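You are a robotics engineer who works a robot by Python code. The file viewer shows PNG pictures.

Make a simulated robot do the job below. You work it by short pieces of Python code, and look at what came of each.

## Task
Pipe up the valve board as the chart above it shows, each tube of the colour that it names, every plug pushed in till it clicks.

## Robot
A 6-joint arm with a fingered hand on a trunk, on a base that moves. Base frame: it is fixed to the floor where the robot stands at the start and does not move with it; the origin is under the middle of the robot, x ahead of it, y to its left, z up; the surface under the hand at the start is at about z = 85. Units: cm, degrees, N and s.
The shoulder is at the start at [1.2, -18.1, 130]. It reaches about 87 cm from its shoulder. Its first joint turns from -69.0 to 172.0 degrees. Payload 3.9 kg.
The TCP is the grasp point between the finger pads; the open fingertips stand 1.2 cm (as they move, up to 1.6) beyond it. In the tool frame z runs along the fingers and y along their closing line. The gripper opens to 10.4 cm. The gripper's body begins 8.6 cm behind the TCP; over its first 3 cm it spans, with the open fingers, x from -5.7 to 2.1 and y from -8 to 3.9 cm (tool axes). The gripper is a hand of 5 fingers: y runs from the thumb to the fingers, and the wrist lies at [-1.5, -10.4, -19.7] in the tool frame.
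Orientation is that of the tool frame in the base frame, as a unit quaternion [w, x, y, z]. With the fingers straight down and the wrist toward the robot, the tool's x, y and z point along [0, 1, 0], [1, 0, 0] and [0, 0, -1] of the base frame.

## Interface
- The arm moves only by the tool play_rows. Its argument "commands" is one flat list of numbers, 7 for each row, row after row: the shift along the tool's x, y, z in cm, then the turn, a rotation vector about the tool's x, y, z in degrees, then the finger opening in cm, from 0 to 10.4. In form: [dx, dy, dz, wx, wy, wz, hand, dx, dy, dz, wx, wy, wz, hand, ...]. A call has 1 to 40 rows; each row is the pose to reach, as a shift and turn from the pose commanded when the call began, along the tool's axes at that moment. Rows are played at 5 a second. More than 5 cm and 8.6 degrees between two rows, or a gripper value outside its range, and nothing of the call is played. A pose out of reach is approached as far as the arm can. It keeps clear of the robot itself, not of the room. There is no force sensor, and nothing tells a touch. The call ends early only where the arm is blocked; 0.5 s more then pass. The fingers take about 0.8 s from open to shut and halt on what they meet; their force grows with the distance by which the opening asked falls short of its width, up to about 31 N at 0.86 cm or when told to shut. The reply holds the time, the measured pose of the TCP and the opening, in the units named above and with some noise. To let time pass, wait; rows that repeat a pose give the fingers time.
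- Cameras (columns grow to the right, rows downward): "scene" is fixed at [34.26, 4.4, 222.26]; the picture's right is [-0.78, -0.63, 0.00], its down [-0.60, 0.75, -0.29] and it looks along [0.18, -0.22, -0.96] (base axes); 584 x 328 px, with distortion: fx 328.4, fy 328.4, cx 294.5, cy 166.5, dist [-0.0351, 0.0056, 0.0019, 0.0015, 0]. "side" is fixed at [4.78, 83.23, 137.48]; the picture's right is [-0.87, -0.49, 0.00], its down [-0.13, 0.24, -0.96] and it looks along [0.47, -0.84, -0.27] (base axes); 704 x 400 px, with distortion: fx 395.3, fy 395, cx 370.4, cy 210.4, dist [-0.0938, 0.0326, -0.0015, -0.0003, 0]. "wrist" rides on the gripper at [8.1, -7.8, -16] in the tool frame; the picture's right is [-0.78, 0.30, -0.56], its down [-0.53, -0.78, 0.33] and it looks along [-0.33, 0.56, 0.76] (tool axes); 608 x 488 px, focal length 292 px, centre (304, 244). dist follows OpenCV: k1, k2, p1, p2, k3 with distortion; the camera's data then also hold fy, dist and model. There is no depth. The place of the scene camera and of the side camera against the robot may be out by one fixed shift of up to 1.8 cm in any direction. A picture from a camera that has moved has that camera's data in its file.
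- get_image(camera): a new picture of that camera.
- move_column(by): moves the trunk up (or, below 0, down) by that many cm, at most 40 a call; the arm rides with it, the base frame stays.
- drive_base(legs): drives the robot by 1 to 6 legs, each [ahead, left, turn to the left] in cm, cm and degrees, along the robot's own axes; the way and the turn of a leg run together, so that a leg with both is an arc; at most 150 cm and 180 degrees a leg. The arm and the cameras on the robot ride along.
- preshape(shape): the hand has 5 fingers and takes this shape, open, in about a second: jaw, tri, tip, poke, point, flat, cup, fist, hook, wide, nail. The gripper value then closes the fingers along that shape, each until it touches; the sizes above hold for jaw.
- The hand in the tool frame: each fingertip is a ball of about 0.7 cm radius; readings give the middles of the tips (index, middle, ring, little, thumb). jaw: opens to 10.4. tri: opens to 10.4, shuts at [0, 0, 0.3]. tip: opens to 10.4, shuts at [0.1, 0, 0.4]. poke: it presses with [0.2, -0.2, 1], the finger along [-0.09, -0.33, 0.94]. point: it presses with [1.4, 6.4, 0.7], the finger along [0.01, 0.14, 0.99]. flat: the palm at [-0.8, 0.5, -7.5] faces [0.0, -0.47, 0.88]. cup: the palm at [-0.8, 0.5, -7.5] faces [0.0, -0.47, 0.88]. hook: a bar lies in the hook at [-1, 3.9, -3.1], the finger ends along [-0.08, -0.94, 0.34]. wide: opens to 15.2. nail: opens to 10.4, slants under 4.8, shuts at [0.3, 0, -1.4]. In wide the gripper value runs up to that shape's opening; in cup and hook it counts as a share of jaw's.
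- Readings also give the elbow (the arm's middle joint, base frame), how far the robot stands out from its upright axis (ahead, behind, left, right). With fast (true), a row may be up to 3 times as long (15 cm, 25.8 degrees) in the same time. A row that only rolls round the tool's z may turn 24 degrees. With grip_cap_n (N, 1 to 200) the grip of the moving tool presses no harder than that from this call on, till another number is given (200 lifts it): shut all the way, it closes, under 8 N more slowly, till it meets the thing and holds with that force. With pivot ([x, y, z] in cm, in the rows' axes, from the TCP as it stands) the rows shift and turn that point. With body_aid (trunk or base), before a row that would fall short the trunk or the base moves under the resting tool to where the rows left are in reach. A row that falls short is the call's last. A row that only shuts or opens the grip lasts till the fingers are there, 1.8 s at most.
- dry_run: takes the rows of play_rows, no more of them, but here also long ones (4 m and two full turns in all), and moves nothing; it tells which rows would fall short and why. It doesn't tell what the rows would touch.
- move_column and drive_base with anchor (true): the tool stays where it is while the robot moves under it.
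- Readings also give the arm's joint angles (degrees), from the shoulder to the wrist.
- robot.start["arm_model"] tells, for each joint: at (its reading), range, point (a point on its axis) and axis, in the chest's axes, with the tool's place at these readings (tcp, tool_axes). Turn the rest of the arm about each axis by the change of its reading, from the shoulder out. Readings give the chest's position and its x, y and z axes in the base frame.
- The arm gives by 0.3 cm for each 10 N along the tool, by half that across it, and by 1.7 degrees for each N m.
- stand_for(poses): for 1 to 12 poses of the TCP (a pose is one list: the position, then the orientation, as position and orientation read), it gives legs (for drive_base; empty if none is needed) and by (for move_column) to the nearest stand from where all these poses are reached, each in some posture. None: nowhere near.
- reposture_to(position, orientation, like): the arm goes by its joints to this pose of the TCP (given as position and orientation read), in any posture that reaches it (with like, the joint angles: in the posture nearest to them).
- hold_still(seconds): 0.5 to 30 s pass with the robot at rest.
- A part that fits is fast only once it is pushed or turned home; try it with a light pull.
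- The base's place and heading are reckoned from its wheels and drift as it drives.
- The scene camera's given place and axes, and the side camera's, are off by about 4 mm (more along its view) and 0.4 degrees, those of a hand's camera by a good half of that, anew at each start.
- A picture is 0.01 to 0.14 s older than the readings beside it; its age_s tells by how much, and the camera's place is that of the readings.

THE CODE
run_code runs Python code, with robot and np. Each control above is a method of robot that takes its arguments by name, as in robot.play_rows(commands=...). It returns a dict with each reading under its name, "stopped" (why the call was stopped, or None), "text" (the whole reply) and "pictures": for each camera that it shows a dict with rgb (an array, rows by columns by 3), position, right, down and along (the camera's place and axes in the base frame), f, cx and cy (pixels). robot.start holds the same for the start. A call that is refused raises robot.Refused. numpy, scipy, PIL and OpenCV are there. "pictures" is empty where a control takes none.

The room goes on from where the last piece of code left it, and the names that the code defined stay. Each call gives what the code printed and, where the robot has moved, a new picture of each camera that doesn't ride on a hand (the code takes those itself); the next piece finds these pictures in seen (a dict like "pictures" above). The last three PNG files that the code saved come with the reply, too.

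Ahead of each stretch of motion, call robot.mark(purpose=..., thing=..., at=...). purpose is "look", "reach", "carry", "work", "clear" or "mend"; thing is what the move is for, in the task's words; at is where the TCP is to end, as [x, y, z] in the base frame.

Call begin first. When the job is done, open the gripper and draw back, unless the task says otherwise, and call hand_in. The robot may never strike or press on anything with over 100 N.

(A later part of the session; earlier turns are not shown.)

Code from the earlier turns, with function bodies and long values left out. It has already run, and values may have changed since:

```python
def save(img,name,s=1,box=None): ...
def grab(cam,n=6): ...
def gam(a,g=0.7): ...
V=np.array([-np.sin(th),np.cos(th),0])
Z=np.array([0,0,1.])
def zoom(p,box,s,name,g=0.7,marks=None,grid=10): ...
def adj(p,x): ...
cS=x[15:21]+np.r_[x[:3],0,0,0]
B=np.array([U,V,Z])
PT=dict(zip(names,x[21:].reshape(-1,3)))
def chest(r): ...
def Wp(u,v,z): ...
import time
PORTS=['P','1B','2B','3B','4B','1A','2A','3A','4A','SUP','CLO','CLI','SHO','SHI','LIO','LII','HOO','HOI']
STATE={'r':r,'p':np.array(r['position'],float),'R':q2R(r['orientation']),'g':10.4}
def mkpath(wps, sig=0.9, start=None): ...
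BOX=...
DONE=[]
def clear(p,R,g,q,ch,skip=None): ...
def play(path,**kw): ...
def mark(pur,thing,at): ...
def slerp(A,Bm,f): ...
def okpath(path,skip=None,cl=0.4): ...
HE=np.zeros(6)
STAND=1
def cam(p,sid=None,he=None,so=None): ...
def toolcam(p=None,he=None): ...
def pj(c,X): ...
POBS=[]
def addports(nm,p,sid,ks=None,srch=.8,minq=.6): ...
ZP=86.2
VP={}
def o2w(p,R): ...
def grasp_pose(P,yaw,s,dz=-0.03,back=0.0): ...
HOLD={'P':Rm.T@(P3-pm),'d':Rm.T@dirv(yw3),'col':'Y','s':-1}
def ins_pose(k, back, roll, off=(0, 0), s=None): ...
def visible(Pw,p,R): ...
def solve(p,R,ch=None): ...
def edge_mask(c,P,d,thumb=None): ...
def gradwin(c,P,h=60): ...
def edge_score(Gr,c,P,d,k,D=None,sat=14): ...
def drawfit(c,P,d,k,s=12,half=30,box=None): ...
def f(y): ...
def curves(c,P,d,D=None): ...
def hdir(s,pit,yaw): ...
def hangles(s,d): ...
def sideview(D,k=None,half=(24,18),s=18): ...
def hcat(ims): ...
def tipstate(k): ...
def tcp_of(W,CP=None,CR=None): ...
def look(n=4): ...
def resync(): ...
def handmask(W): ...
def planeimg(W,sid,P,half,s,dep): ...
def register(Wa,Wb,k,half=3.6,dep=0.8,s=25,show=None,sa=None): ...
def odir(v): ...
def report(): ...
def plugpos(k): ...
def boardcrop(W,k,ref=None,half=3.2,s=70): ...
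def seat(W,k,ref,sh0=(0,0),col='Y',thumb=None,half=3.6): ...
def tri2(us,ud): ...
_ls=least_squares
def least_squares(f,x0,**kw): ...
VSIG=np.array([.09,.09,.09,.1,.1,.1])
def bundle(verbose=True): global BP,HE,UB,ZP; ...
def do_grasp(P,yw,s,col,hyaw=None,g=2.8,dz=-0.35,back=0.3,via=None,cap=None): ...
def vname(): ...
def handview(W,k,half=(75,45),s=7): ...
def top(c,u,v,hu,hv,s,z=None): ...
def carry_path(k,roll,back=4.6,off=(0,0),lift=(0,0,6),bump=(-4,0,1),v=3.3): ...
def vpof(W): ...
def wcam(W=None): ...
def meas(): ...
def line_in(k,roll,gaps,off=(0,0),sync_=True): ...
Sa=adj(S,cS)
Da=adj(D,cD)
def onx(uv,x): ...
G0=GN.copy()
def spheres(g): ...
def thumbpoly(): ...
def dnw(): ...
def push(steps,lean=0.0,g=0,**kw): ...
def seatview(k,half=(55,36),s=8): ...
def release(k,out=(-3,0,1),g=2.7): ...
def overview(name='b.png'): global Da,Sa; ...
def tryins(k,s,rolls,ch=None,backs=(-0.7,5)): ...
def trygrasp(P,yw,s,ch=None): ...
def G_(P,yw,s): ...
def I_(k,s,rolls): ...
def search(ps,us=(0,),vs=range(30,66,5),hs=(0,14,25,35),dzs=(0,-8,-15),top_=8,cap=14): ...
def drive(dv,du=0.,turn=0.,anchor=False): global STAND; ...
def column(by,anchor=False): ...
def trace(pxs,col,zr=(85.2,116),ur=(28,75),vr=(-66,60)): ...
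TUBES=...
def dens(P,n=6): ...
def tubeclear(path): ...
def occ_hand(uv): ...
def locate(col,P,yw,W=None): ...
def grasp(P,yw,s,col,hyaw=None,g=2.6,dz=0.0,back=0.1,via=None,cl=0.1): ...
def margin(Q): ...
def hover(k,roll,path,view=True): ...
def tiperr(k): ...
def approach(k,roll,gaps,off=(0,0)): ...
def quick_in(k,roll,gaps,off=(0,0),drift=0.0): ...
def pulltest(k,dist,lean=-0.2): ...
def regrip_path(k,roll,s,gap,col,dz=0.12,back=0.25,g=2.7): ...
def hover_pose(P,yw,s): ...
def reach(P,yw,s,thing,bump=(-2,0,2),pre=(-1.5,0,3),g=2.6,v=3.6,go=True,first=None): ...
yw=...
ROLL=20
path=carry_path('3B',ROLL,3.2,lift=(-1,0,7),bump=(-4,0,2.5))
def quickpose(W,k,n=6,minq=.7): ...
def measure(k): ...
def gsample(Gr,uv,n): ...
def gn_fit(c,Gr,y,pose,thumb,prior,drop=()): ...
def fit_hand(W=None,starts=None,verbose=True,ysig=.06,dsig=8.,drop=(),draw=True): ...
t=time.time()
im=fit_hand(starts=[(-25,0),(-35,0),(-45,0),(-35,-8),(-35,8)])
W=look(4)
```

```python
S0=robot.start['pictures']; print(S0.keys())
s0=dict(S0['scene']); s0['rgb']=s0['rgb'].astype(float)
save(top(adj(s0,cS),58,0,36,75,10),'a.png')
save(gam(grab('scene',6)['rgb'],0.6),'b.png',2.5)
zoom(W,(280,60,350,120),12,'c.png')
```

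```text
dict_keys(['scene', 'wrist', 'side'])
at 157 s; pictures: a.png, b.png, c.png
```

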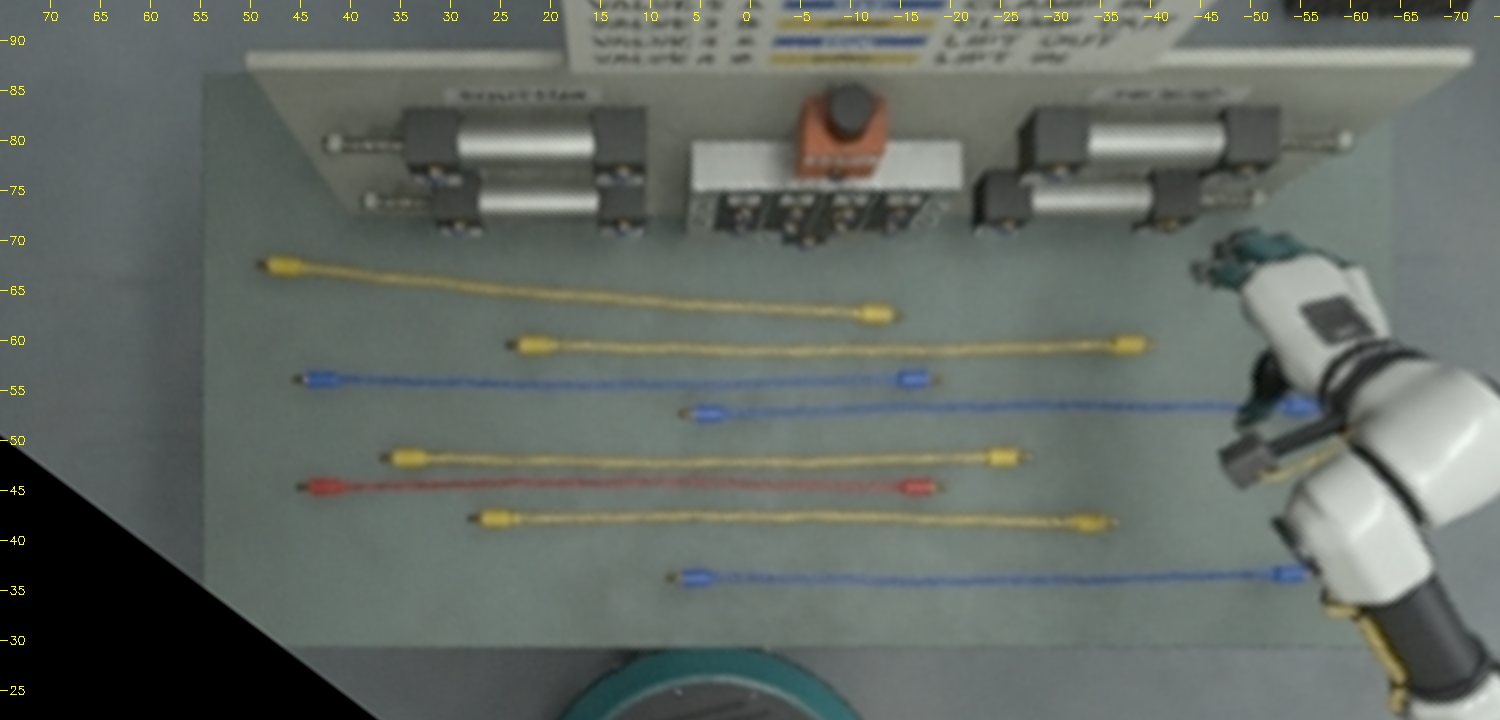

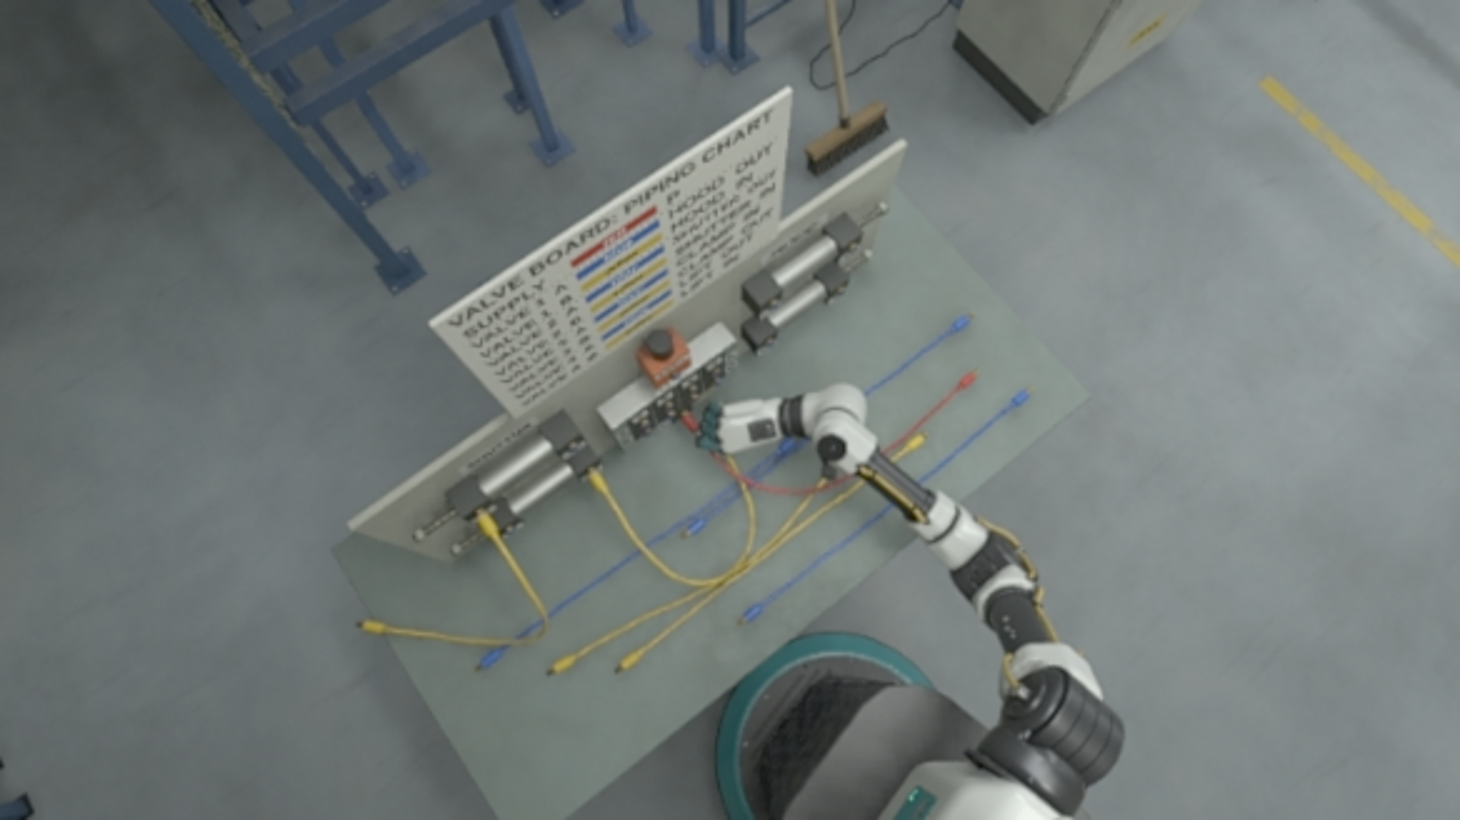

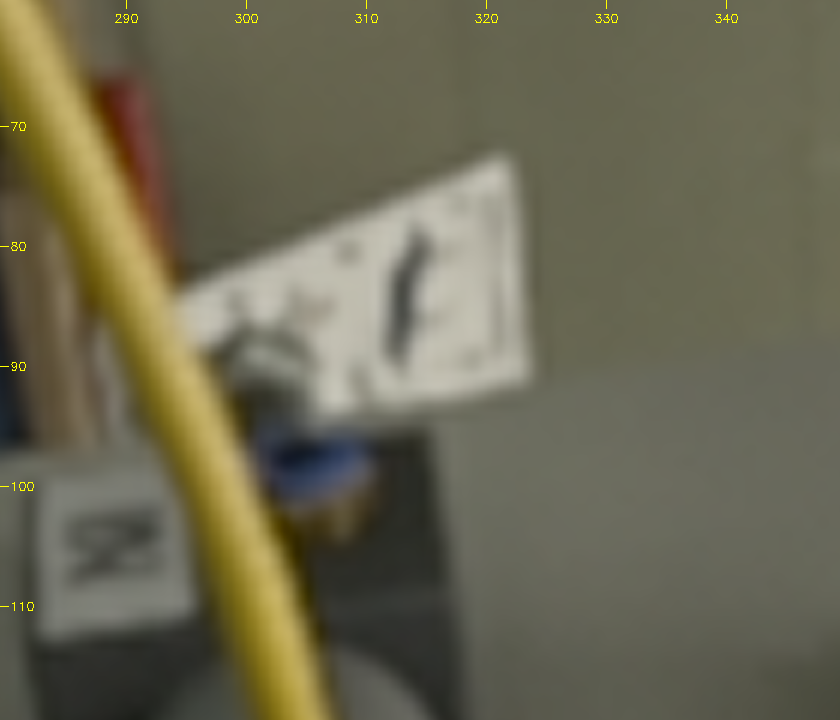

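```python
W=look(3); im=fit_hand(starts=[(0,0),(-5,0),(5,0)]); save(im,'a.png')
r=robot.get_image(camera='wrist'); print(r['text'][:400]); STATE['r']=r if 'fingertips' in r else STATE['r']
print(TUBES.keys() if hasattr(TUBES,'keys') else len(TUBES)); print(BOX)
resync()
pg,Rg=grasp_pose(Wp(60.5,-11.5,ZP),0,-1,0.0,0.0)
path=mkpath([(pg+4*Z,Rg,0,2.5),(pg+1.2*Z,Rg,0,1.5),(pg,Rg,0,0.6)],sig=0.8)
print(okpath(path,cl=0.1)); print(np.array([B@p for p,R,g in path]))
```

```text
fit -56.1 [-0.23  0.05 -1.27] pitch -39.9 yaw 7.9 |  fit -56.0 [-0.22  0.05 -1.26] pitch -39.0 yaw 8.3 | below tips 0.08 ahead 0.54
taken
dict_keys(['Y1'])
{'table': ((29, 88), (-64.5, 55.5), (80, 85.08)), 'board': ((72.3, 75), (-50, 40.3), (85, 123)), 'chart': ((72.3, 75), (-24, 15), (122, 155)), 'valve': ((68, 73), (-16.3, 6.6), (89.8, 107)), 'sup': ((67.7, 73), (-8, -1.5), (109.5, 121)), 'cl': ((67.9, 73), (10, 30.3), (94.5, 100.5)), 'sh': ((67.9, 73), (10, 30.3), (109.3, 115.5)), 'li': ((67.9, 73), (-39.6, -19.5), (94.5, 100.5)), 'ho': ((67.9, 73), (-39.6, -19.5), (109.3, 115.5)), 'rodl': ((69, 72), (30, 38.5), (96, 114)), 'rodr': ((69, 72), (-48, -39), (96, 114))}
rows 11 ikerr 0.01 margin 35 maxdq 5 clear (1.4, 'tip', 'table', 9) q [10, 25, 89, 61, -52, -104]
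True
[[ 63.28  -6.92  95.92]
 [ 63.07  -7.45  95.19]
 [ 62.6   -8.6   93.6 ]
 [ 62.04 -10.    91.66]
 [ 61.56 -11.2   89.77]
 [ 61.31 -11.8   88.09]
 [ 61.27 -11.92  86.73]
 [ 61.27 -11.92  85.81]
 [ 61.27 -11.92  85.27]
 [ 61.27 -11.92  85.05]
 [ 61.27 -11.92  85.02]]
at 161 s; pictures: scene, side, a.png
```

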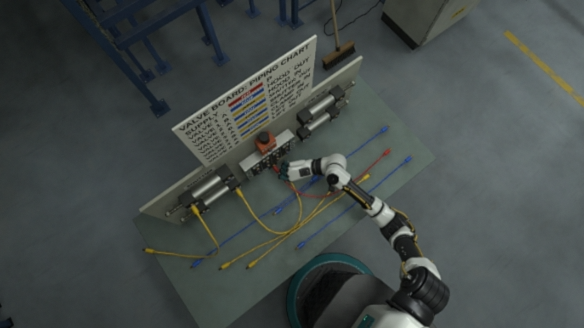

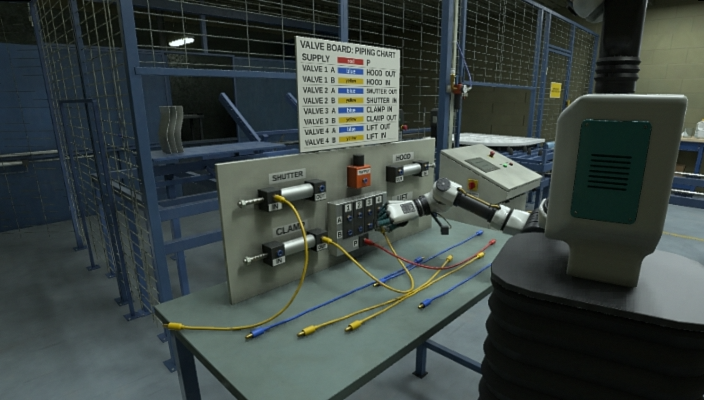

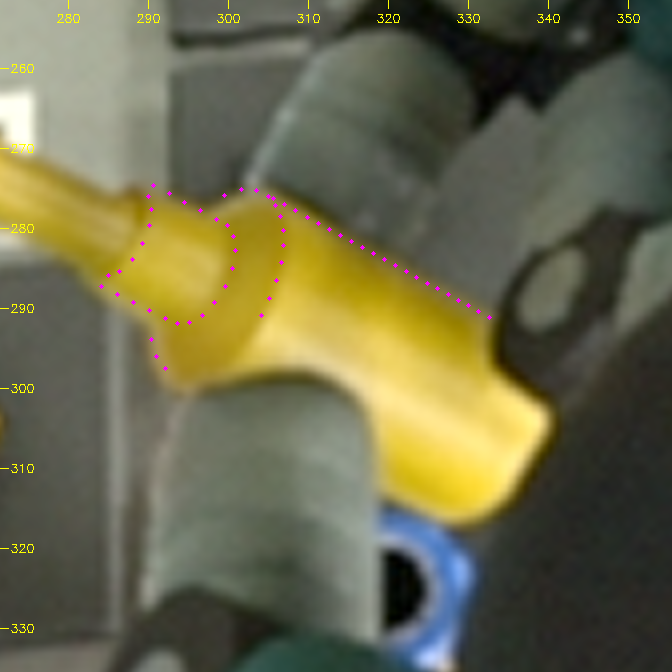

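```python
pg,Rg=grasp_pose(Wp(60.5,-12.3,ZP),0,-1,0.0,0.0)
p0=STATE['p']; 
path=mkpath([(p0+B.T@np.array([-1,-3.2,-2.5]),slerp(STATE['R'],Rg,.5),0,2.5),(pg+4*Z,Rg,0,2.5),(pg+1.2*Z,Rg,0,1.5),(pg,Rg,0,0.6)],sig=0.8)
if okpath(path,cl=0.1):
    mark('mend','yellow tube plug for valve 3 B, levelled on the table',pg)
    play(path,grip_cap_n=10)
    HOLD.update(P=G0+.4*hdir(-1,0,0),d=hdir(-1,0,0)); im=fit_hand(starts=[(0,0),(-8,0),(0,8),(-16,8)])
    save(hcat([gam(STATE['W']['rgb']).astype(np.uint8),im]),'a.png')
```

```text
rows 11 ikerr 0.01 margin 36 maxdq 4 clear (1.4, 'tip', 'table', 9) q [10, 27, 88, 62, -52, -104]
t 167.2 uvz [ 61.24 -12.87  85.03] err [-0.02 -0.15  0.02] (reply [-0.2  -0.04  0.05] ) rot 0.3 grip 0.89 tips [0.29, 1.09, -1.3] [0.3, -1.1, -1.53] q [9, 26, 90, 61, -52, -103] 
  fit -40.7 [-0.07  0.05 -1.44] pitch -11.3 yaw 7.7 |  fit -40.5 [-0.07  0.05 -1.43] pitch -11.3 yaw 8.1 | below tips -0.23 ahead 0.28
  POOR FIT
at 167 s; pictures: scene, side, a.png
```

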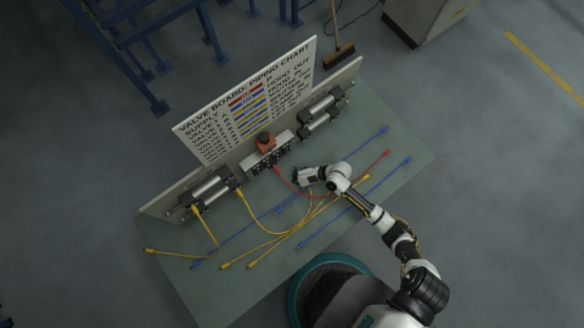

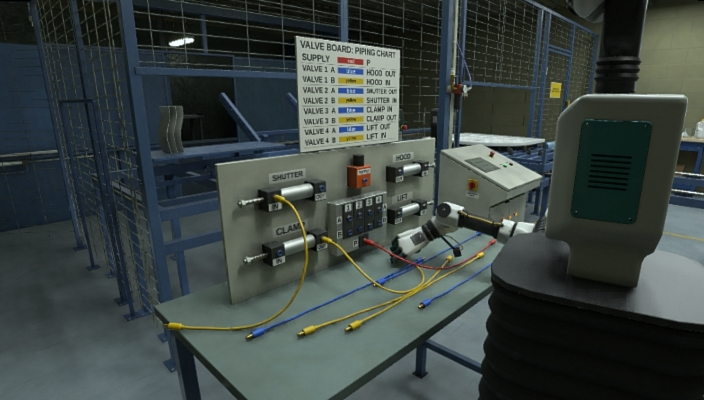

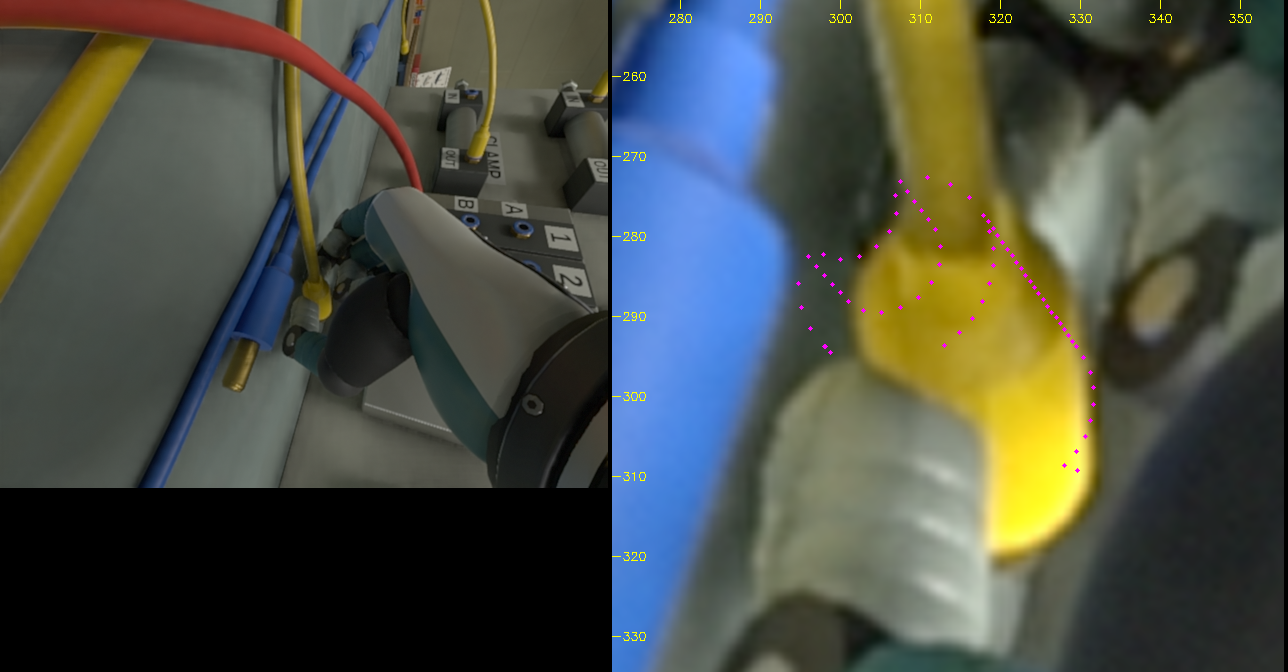

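```python
W=STATE['W']; c=toolcam(W); s=-1; ft=np.array(STATE['r']['fingertips']); mid=(ft[0]+ft[4])/2; Gr=gradwin(c,HOLD['P'],64); thumb=thumbpoly()
pose=lambda y:(y[:3],hdir(s,y[3]*20,y[4]*20)); out=[]
for dp in (-10,0,10):
  for dy in (-10,0,10):
    for be in (-.6,-.3,0):
        def prior(y):
            P,d=pose(y); dn=np.array([-s*d[2],0,s*d[0]]); return np.array([(P[1]+(mid-P)@d*d[1]-mid[1])/.1,(y[3]*20-dp)/8,(y[4]*20-dy)/8,((P-mid)@dn-be)/.4,((P-mid)@d-.5)/.4])
        d=hdir(s,dp,dy); P=mid+.5*d+be*np.array([-s*d[2],0,s*d[0]])
        out.append(gn_fit(c,Gr,np.r_[P,dp/20,dy/20],pose,thumb,prior,()))
out.sort(key=lambda a:a[0])
for o in out[:6]:
    P,d=pose(o[1]); dn=np.array([-s*d[2],0,s*d[0]]); print('%.1f'%o[0],P,o[1][3:]*20,'below %.2f ahead %.2f'%((P-mid)@dn,(P-mid)@d))
P,d=pose(out[0][1]); save(hcat([drawfit(c,P,d,out[0][2],8,42),sideview(grab('side',4),None,(16,16),20)]),'a.png')
```

```text
-70.3 [-0.42 -0.06 -1.44] [-1.16  0.89] below -0.53 ahead 0.47
-70.2 [-0.78  0.05 -1.06] [ 5.28 10.85] below -0.62 ahead 0.93
-70.1 [-0.48 -0.11 -1.4 ] [-1.9  -1.67] below -0.54 ahead 0.56
-69.8 [-0.51 -0.13 -1.38] [-2.57 -3.14] below -0.54 ahead 0.61
-69.8 [-0.41 -0.05 -1.45] [-0.82  1.3 ] below -0.53 ahead 0.46
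-69.6 [-0.51 -0.09 -1.38] [-2.53 -1.91] below -0.54 ahead 0.60
at 167 s; pictures: a.png
```

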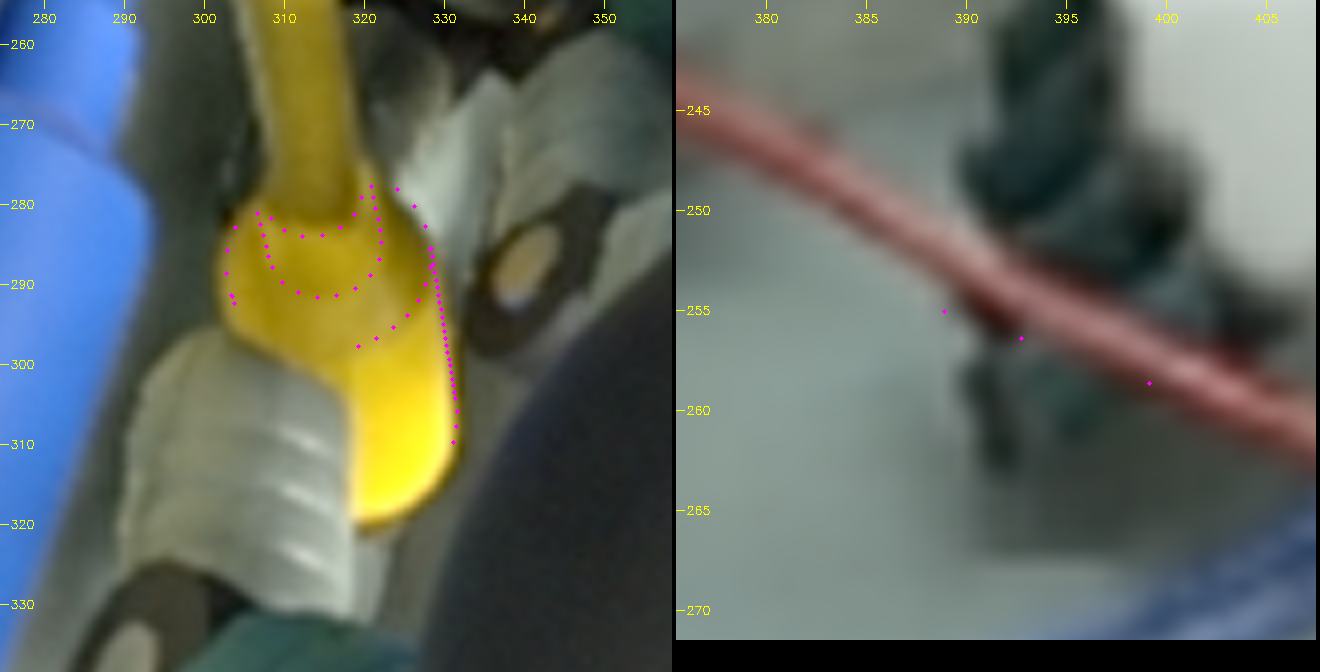

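```python
p,R=STATE['p'],STATE['R']
play([(p,R,1.6),(p,R,2.1)],grip_cap_n=10)
def fit_free(W=None,pits=(0,),yaws=(-12,0,12),bes=(0,-.4),ahs=(.3,),ysig=.1,show=4):
    W=W or STATE['W']; c=toolcam(W); s=HOLD['s']; ft=np.array(STATE['r']['fingertips']); mid=(ft[0]+ft[4])/2; Gr=gradwin(c,mid,70); thumb=thumbpoly()
    pose=lambda y:(y[:3],hdir(s,y[3]*20,y[4]*20)); out=[]
    for dp in pits:
     for dy in yaws:
      for be in bes:
       for ah in ahs:
        def prior(y):
            P,d=pose(y); dn=np.array([-s*d[2],0,s*d[0]]); return np.array([(P[1]+(mid-P)@d*d[1]-mid[1])/ysig,(y[3]*20-dp)/8,(y[4]*20-dy)/8,((P-mid)@dn-be)/.35,((P-mid)@d-ah)/.4])
        d=hdir(s,dp,dy); P=mid+ah*d+be*np.array([-s*d[2],0,s*d[0]])
        out.append(gn_fit(c,Gr,np.r_[P,dp/20,dy/20],pose,thumb,prior,()))
    out.sort(key=lambda a:a[0])
    for o in out[:show]:
        P,d=pose(o[1]); dn=np.array([-s*d[2],0,s*d[0]]); print(' %.1f'%o[0],P,o[1][3:]*20,'below %.2f ahead %.2f'%((P-mid)@dn,(P-mid)@d))
    P,d=pose(out[0][1]); return P,d,drawfit(c,P,d,out[0][2],8,42)
P,d,im=fit_free(yaws=(-25,-12,0,12),ahs=(0,.6),ysig=.3); save(hcat([gam(STATE['W']['rgb']).astype(np.uint8),im]),'a.png')
```

```text
t 168.9 uvz [ 61.24 -12.86  85.02] err [-0.02 -0.14  0.01] (reply [-0.2  -0.02  0.04] ) rot 0.3 grip 2.24 tips [0.19, 1.88, -1.4] [0.23, -2.09, -1.53] q [9, 26, 90, 61, -52, -103] 
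 -62.6 [-0.2  -0.52 -1.62] [ 2.19 -4.57] below -0.41 ahead 0.18
 -60.7 [-0.03 -0.56 -1.87] [  1.08 -16.38] below -0.43 ahead -0.01
 -59.7 [-0.2  -0.51 -1.63] [  0.32 -18.72] below -0.39 ahead 0.28
 -58.9 [ 0.56 -0.76 -2.68] [ 4.76 11.53] below -0.47 ahead -1.28
at 169 s; pictures: scene, side, a.png
```

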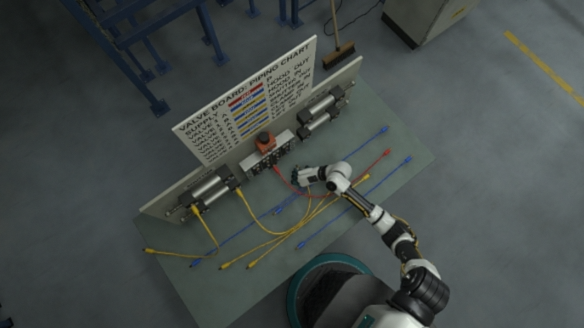

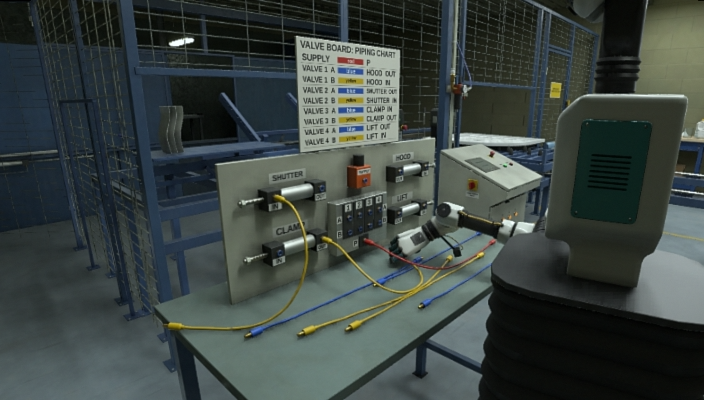

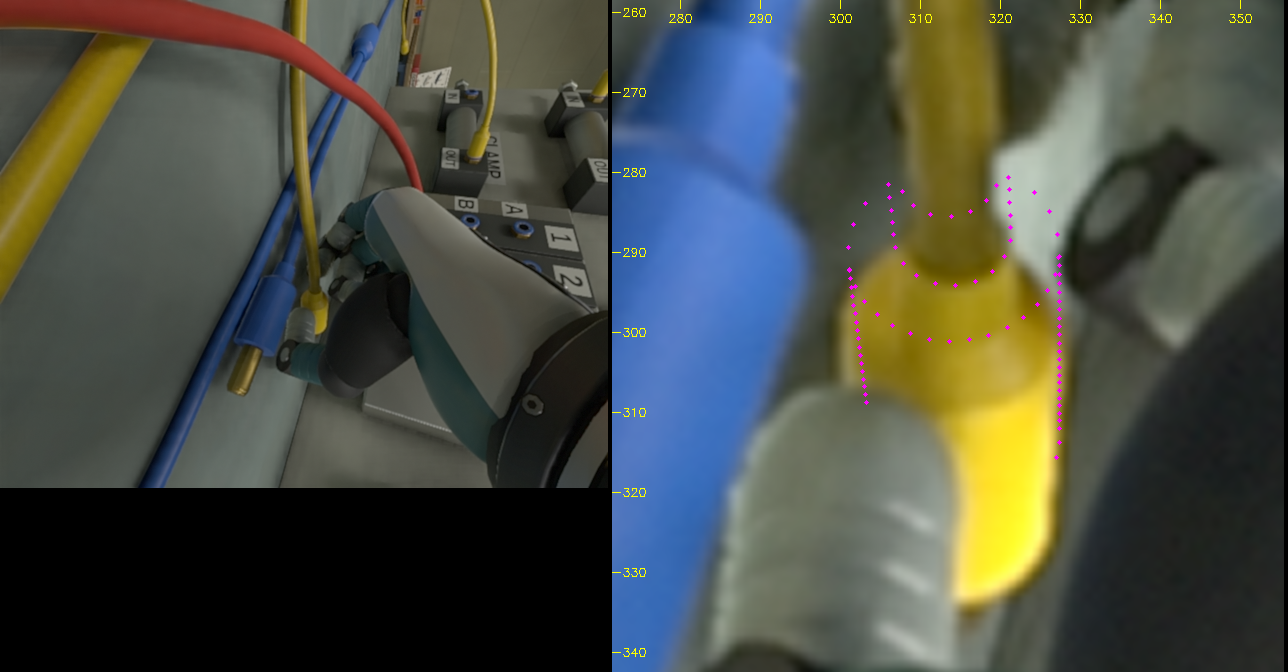

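```python
W=STATE['W']; c=toolcam(W); s=-1; ft=np.array(STATE['r']['fingertips']); mid=(ft[0]+ft[4])/2; thumb=thumbpoly(); Gr=gradwin(c,mid+np.array([0,-.8,0]),70)
pose=lambda y:(y[:3],hdir(s,y[3]*20,y[4]*20)); out=[]
for y0 in (-.5,-.8):
  for ah in (.5,1.,1.5):
    for dy in (-15,0):
        def prior(y):
            P,d=pose(y); return np.array([(P[1]-y0)/.3,(y[3]*20)/5,(y[4]*20-dy)/8,0,0])
        d=hdir(s,0,dy); P=mid+ah*hdir(s,0,0)-.4*np.array([-s*d[2],0,s*d[0]]); P[1]=y0
        out.append(gn_fit(c,Gr,np.r_[P,0,dy/20],pose,thumb,prior,()))
out.sort(key=lambda a:a[0]); pm,Rm=o2w(*meas())
for o in out[:6]:
    P,d=pose(o[1]); dn=np.array([-s*d[2],0,s*d[0]]); print('%.1f'%o[0],P,o[1][3:]*20,'below %.2f ahead %.2f'%((P-mid)@dn,(P-mid)@d),B@(pm+Rm@P))
P,d=pose(out[0][1]); 
cw=wcam(W); Pb,yb,imb=locate('B',Wp(55,-16.5,ZP),-90,W)
print('tips world',B@(pm+Rm@ft[0]),B@(pm+Rm@ft[4]))
m=pj(c,ft[[0,4]]); print(m)
save(hcat([drawfit(c,P,d,out[0][2],8,42),zoom(W,(260,230,370,370),5,None,marks=m),imb]),'a.png')
```

```text
-73.5 [ 0.17 -1.32 -2.4 ] [ 5.51 -2.96] below -0.60 ahead -0.66 [ 59.83 -13.71  86.53]
-73.1 [ 0.11 -1.3  -2.31] [ 4.95 -3.61] below -0.60 ahead -0.53 [ 59.94 -13.69  86.51]
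-73.0 [ 0.11 -1.36 -2.33] [ 4.92 -5.19] below -0.61 ahead -0.51 [ 59.92 -13.75  86.53]
-72.5 [ 0.07 -1.36 -2.27] [ 4.42 -5.68] below -0.61 ahead -0.42 [ 60.   -13.75  86.52]
-72.3 [-0.04 -1.2  -2.09] [ 7.79 10.26] below -0.55 ahead -0.55 [ 60.21 -13.6   86.47]
-72.2 [ 0.1  -1.33 -2.31] [ 5.04 -4.57] below -0.60 ahead -0.50 [ 59.95 -13.72  86.52]
plug [ 54.16 -16.35  85.82] yaw -75.0 off 5.12 rms 0.46
tips world [ 60.56 -10.51  85.83] [ 60.43 -14.48  85.9 ]
[[318.45 266.77]
 [300.73 323.03]]
at 169 s; pictures: a.png
```

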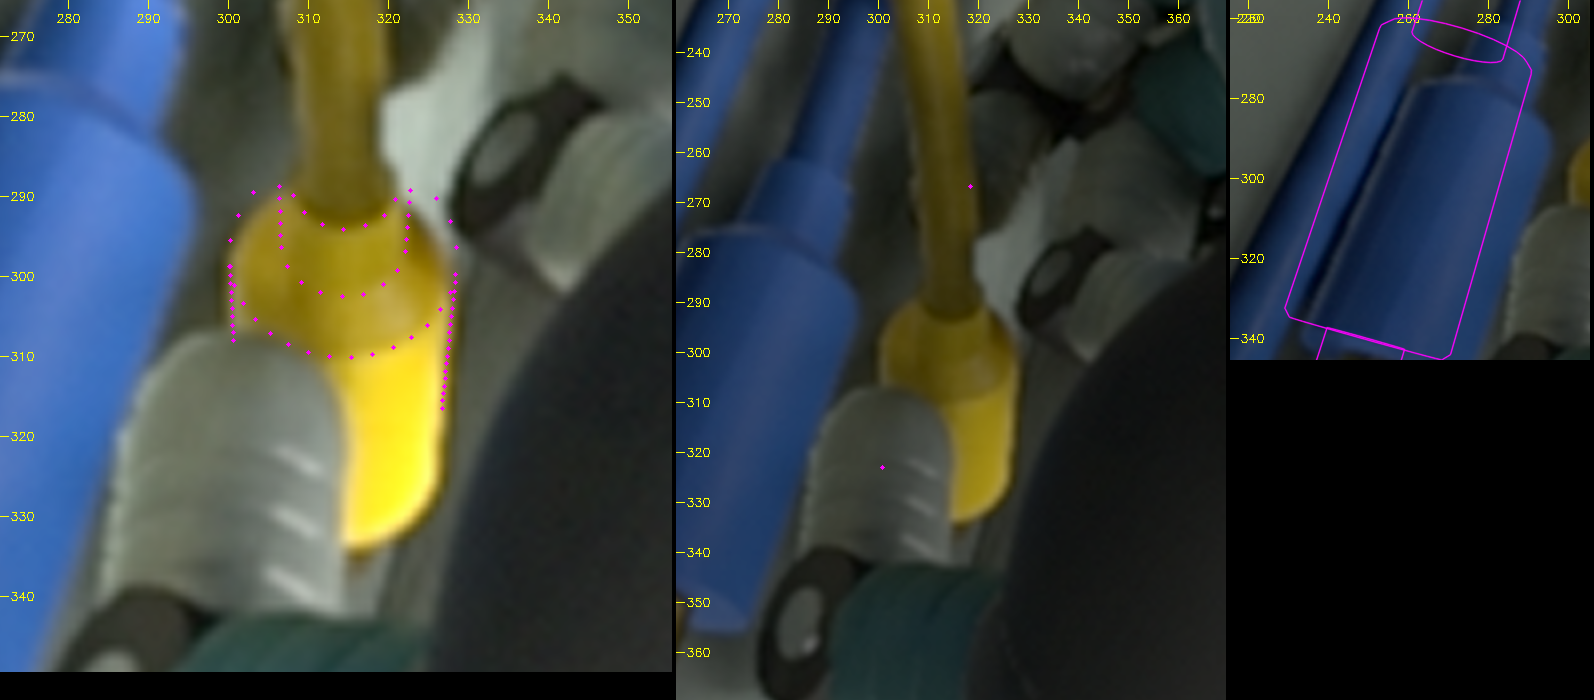

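```python
p,R=STATE['p'],STATE['R']; p1=p+0.5*Z-0.25*V
play([(p1,R,2.1),(p1,R,2.1),(p1,R,0)],grip_cap_n=10)
P,d,im=fit_free(yaws=(-8,0,8),ahs=(-.4,.4),bes=(0,-.4),ysig=.06); save(hcat([gam(STATE['W']['rgb']).astype(np.uint8),im]),'a.png')
```

```text
t 171.0 uvz [ 61.11 -13.19  85.6 ] err [-0.15 -0.22  0.09] (reply [-0.13 -0.15  0.04] ) rot 0.3 grip 0.93 tips [0.4, 0.97, -1.39] [0.35, -1.26, -1.59] q [9, 27, 91, 61, -52, -102] 
 -66.4 [-0.7  -0.2  -1.23] [-1.57 -1.97] below -0.58 ahead 0.94
 -55.9 [-0.24 -0.2  -1.72] [-3.16 -9.69] below -0.59 ahead 0.29
 -53.1 [-0.4  -0.06 -1.42] [-1.44  8.15] below -0.50 ahead 0.60
 -47.3 [ 0.15 -0.17 -1.97] [-3.6   8.77] below -0.50 ahead -0.17
at 171 s; pictures: scene, side, a.png
```

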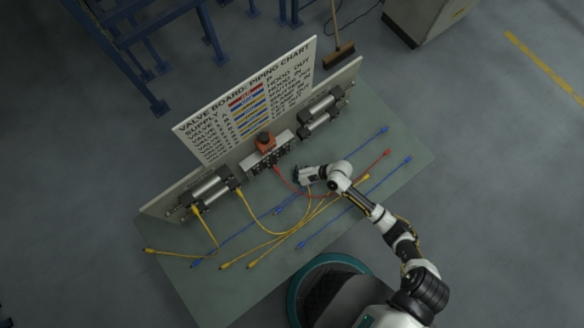

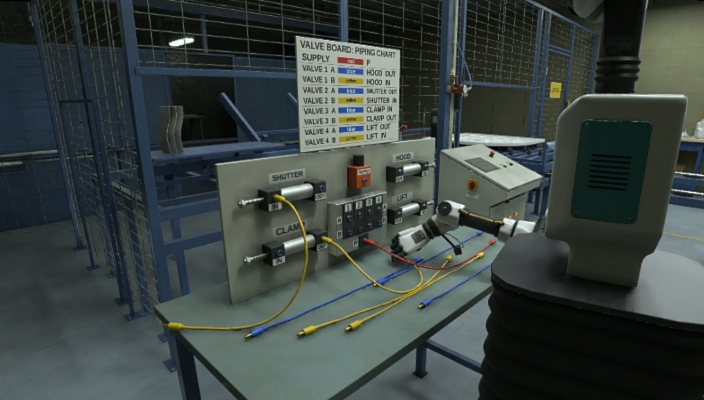

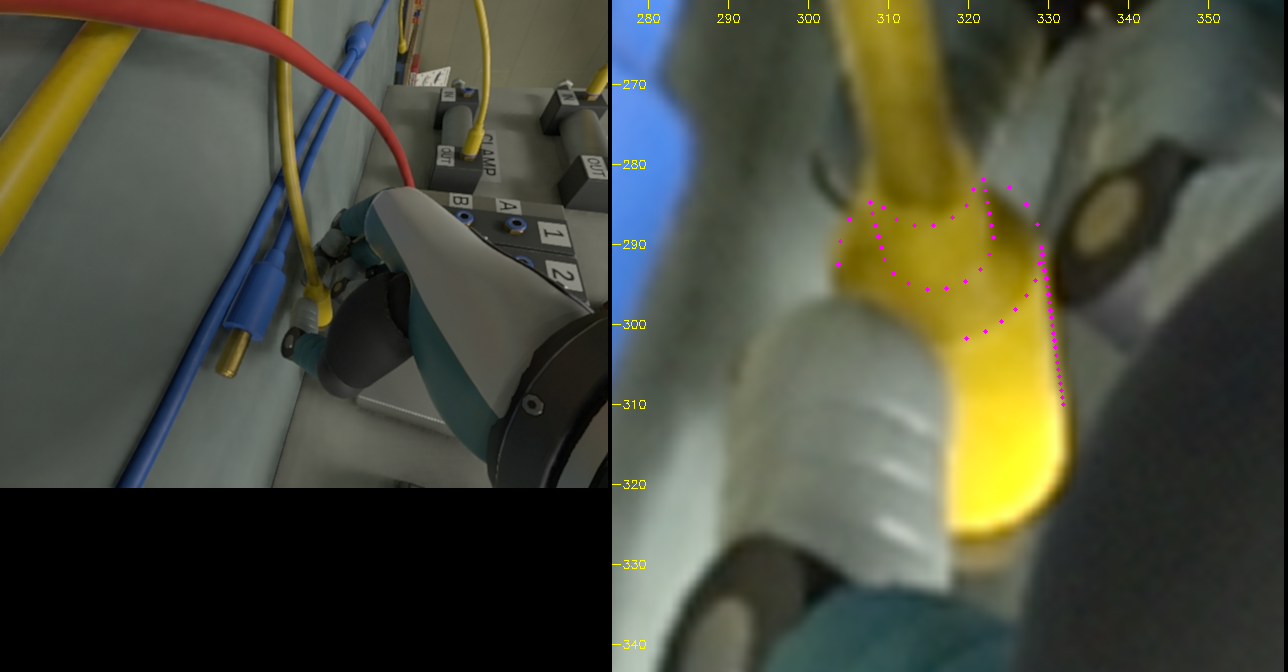

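```python
HOLD.update(P=np.array([-0.6,-0.15,-1.3]),d=hdir(-1,-1.5,-1))
for roll in (-15,-25,-35):
    for back in (3.3,-0.8):
        p,R=ins_pose('3B',back,roll); q,m=solve(p,R); print(roll,back,int(m),clear(p,R,1.0,q,chest(STATE['r']),'3B'),B@p)
ROLL=-28
resync(); p0,R0=STATE['p'],STATE['R']; pv,Rv=ins_pose('3B',3.3,ROLL)
path=mkpath([(p0+1.5*Z,R0,0,1.0),(p0+B.T@np.array([0.3,1.2,7.5]),slerp(R0,Rv,.55),0,2.5),(pv,Rv,0,2.2)],sig=0.9)
okpath(path,'3B'); print(np.array([B@p for p,R,g in path]))
TUBES.clear(); TUBES['R']=np.array([Wp(*a) for a in [(64.7,-4.6,92.3),(58,-4.8,91.8),(52,-7,90.3),(47,-12,88),(44,-19,86.3),(43.5,-30,85.4)]]); tubeclear(path)
print(STATE['r']['text'][:700])
```

```text
-15 3.3 30 (3.0, 'itip', 'P') [62.81 -7.52 95.65]
-15 -0.8 35 (0.1, 'lpip', '2A') [66.91 -7.54 95.65]
-25 3.3 26 (2.8, 'itip', 'P') [62.81 -7.75 95.7 ]
-25 -0.8 31 (0.3, 'lpip', '2A') [66.91 -7.77 95.7 ]
-35 3.3 22 (2.7, 'itip', 'P') [62.81 -7.97 95.8 ]
-35 -0.8 26 (0.6, 'rpip', '2B') [66.91 -7.99 95.8 ]
rows 10 ikerr 0.01 margin 25 maxdq 10 clear (2.1, 'tip', 'table', 0) q [24, 6, 98, 14, -84, -100]
[[ 61.11 -13.19  85.65]
 [ 61.11 -13.18  85.99]
 [ 61.13 -13.1   86.97]
 [ 61.2  -12.83  88.77]
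 [ 61.34 -12.29  91.03]
 [ 61.65 -11.29  93.02]
 [ 62.14  -9.81  94.43]
 [ 62.59  -8.49  95.31]
 [ 62.78  -7.91  95.67]
 [ 62.81  -7.82  95.73]]
tubes {'R': (2.3, 'ipip', 4)}
clock: 171.0
position: [56.19, -27.42, 85.56]
orientation: [0.396, 0.115, 0.909, -0.053]
grip_width: 0.93
shape: nail
fingertips: [[0.4, 0.97, -1.39], [-0.8, -0.35, -5.21], [-2.51, -0.72, -5.88], [-3.57, -0.69, -6.62], [0.35, -1.26, -1.59]]
joint angles: [9.1, 27.3, 0.0, 91.0, 61.1, -52.2, -102.1]
elbow: [9.92, -26.84, 101.46]
joints allow a turn about the tool's z of: [60.0, -90.0]
trunk travel left (down, up): [-40.3, 5.4]
robot x, y, heading: [1.79, 6.54, -0.8]
stands out: [56.5, 29.8, 28.4, 45.3]
chest position: [-1.13, 6.12, 130.03]
chest axes: [[0.9998, -0.0166, -0.0094], [0.0166, 0.9999, 0.0031], [0.0094, -0.0033, 1.0]]
at 171 s; pictures: scene, side
```

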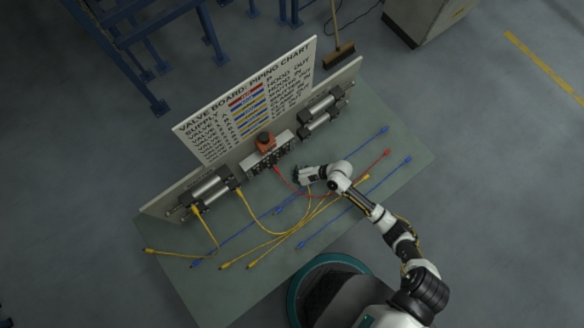

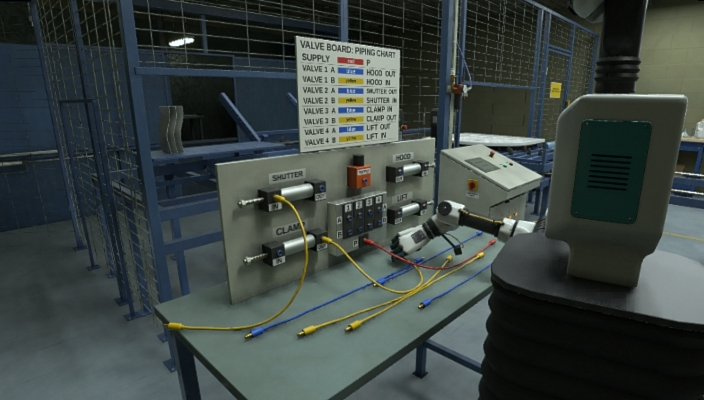

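```python
p,R=STATE['p'],STATE['R']
play([(p,R,0)],grip_cap_n=30)
P,d,im=fit_free(yaws=(-6,4),ahs=(.5,.9),bes=(-.5,),ysig=.06); save(hcat([gam(STATE['W']['rgb']).astype(np.uint8),im]),'a.png')
```

```text
t 171.8 uvz [ 61.1  -13.19  85.6 ] err [-0.01 -0.   -0.  ] (reply [ 0.03  0.07 -0.05] ) rot 0.0 grip 0.01 tips [0.55, 0.29, -1.54] [0.46, -0.73, -1.74] q [9, 27, 91, 61, -52, -102] 
 -37.8 [-0.72  0.1  -1.46] [-4.5  18.59] below -0.66 ahead 1.08
 -33.6 [-0.19 -0.22 -2.21] [-11.58  -3.58] below -0.86 ahead 0.23
 -32.4 [-0.42 -0.2  -2.01] [-9.1   0.33] below -0.86 ahead 0.50
 -28.9 [-0.11 -0.2  -2.25] [-10.84   1.83] below -0.86 ahead 0.14
at 172 s; pictures: scene, side, a.png
```

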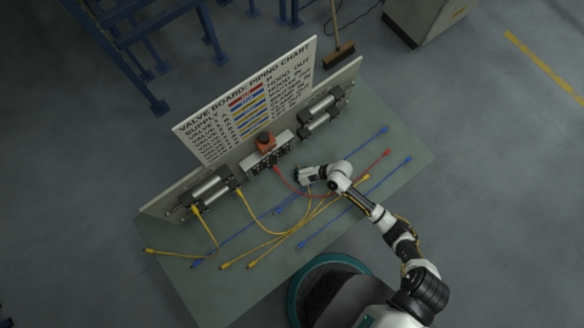

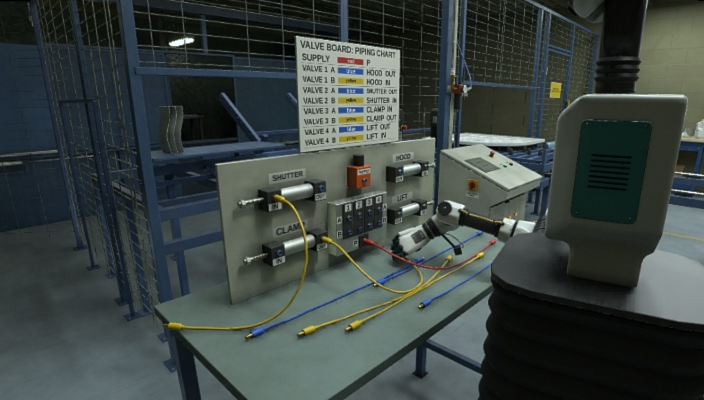

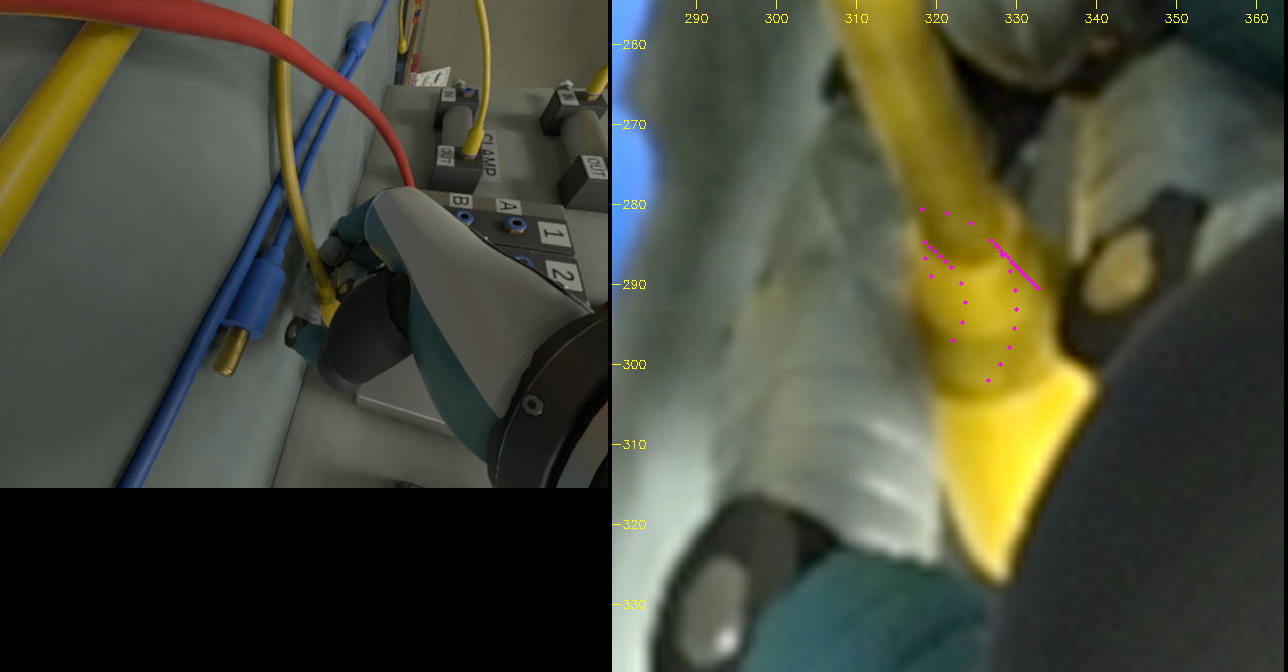

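```python
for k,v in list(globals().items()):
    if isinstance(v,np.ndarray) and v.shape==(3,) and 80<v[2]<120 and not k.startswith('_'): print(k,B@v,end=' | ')
print()
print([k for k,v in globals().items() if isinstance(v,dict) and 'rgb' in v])
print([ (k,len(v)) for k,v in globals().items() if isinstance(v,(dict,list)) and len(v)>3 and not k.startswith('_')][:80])
print(yw)
overview('b.png'); save(top(Sa,55,-15,20,40,18),'b.png')
import linecache
ks=[k for k in linecache.cache if 'site-packages' not in k and 'python3' not in k]; print(ks[-20:])
```

```text
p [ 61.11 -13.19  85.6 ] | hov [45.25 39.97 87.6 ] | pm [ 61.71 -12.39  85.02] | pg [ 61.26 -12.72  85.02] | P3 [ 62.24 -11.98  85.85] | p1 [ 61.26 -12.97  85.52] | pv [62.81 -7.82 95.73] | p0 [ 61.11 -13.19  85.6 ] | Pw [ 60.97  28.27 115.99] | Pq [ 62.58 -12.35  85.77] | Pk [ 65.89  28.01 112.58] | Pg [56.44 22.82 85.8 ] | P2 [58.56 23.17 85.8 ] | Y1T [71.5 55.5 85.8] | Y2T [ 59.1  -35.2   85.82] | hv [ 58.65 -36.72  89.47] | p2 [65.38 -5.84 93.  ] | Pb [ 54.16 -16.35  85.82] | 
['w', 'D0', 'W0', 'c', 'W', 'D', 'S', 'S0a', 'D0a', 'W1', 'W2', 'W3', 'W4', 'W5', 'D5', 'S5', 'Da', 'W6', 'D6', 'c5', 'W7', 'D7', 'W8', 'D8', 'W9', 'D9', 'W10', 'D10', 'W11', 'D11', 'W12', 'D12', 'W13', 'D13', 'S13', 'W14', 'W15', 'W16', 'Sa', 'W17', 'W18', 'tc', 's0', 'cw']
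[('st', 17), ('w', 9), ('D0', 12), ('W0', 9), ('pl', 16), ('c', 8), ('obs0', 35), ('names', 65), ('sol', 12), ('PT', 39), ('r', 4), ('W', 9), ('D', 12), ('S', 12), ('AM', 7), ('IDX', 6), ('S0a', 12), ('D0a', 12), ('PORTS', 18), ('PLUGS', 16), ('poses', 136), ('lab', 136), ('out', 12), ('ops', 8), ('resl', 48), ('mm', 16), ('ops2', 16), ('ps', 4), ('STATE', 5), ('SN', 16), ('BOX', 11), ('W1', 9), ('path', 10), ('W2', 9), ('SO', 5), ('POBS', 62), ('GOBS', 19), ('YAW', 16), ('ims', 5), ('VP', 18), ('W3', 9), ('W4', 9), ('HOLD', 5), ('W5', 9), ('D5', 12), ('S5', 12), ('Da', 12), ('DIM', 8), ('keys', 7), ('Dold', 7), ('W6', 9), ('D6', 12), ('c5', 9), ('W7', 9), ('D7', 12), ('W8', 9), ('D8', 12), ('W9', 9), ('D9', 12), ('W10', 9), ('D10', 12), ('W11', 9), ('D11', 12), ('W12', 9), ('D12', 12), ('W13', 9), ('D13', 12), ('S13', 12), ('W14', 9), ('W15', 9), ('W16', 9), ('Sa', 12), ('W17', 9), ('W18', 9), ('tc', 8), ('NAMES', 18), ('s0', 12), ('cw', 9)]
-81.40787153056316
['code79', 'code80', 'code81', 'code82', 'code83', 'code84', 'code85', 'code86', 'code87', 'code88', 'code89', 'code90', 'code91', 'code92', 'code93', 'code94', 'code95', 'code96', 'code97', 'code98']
at 172 s; pictures: b.png
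```

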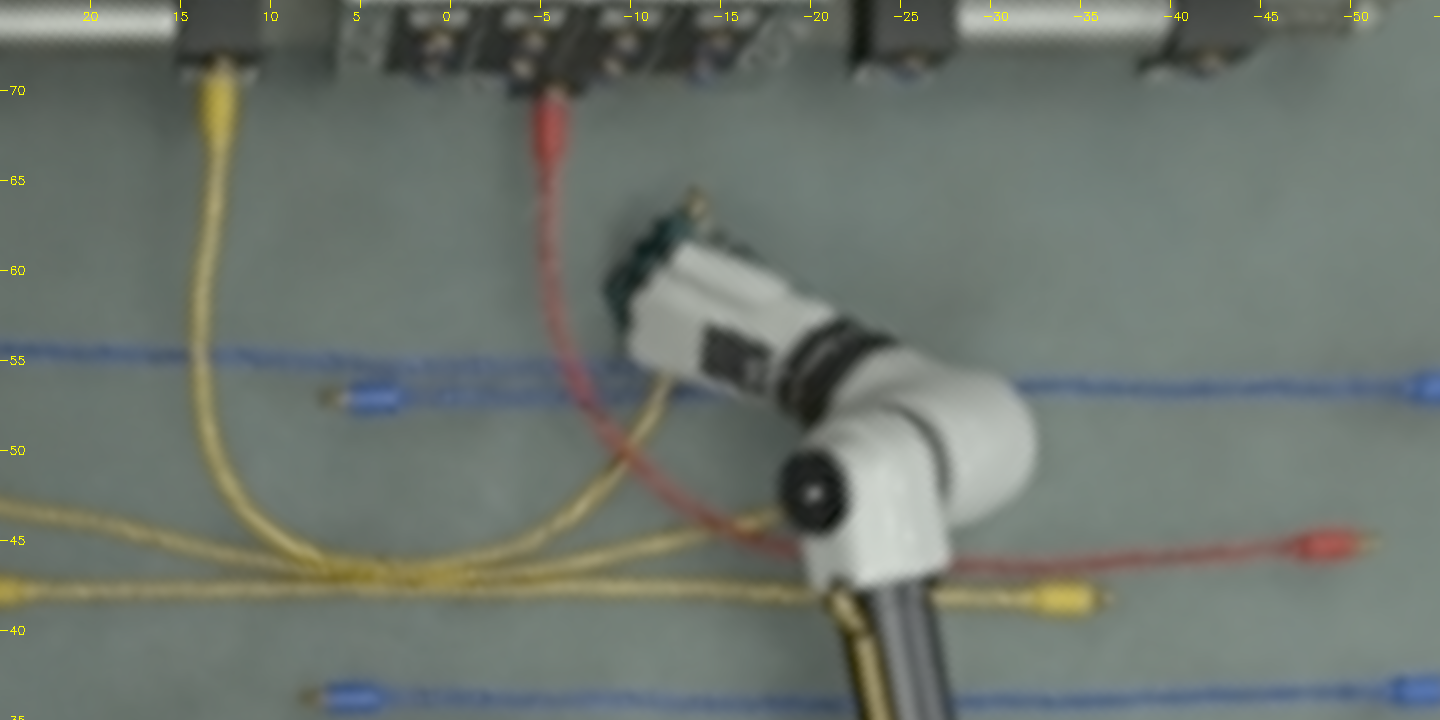

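```python
p,R=STATE['p'],STATE['R']; f=lambda a:p+B.T@np.array(a,float)
play([(f((0.0,0,-0.35)),R,1.5),(f((0.3,-0.1,-0.58)),R,2.8),(f((0.7,-0.4,-0.6)),R,3.8),(f((1.0,-0.6,-0.6)),R,4.2)],grip_cap_n=10)
W=STATE['W']; ft=np.array(STATE['r']['fingertips']); m=pj(toolcam(W),ft[[0,4]])
save(hcat([gam(W['rgb']).astype(np.uint8),zoom(W,(260,230,370,370),5,None,marks=m)]),'a.png')
```

```text
t 173.2 uvz [ 62.19 -13.45  85.15] err [0.09 0.33 0.15] (reply [0.   0.14 0.07] ) rot 0.2 grip 4.24 tips [0.04, 2.9, -1.46] [0.05, -2.9, -1.49] q [11, 27, 87, 62, -52, -105]
at 173 s; pictures: scene, side, a.png
```

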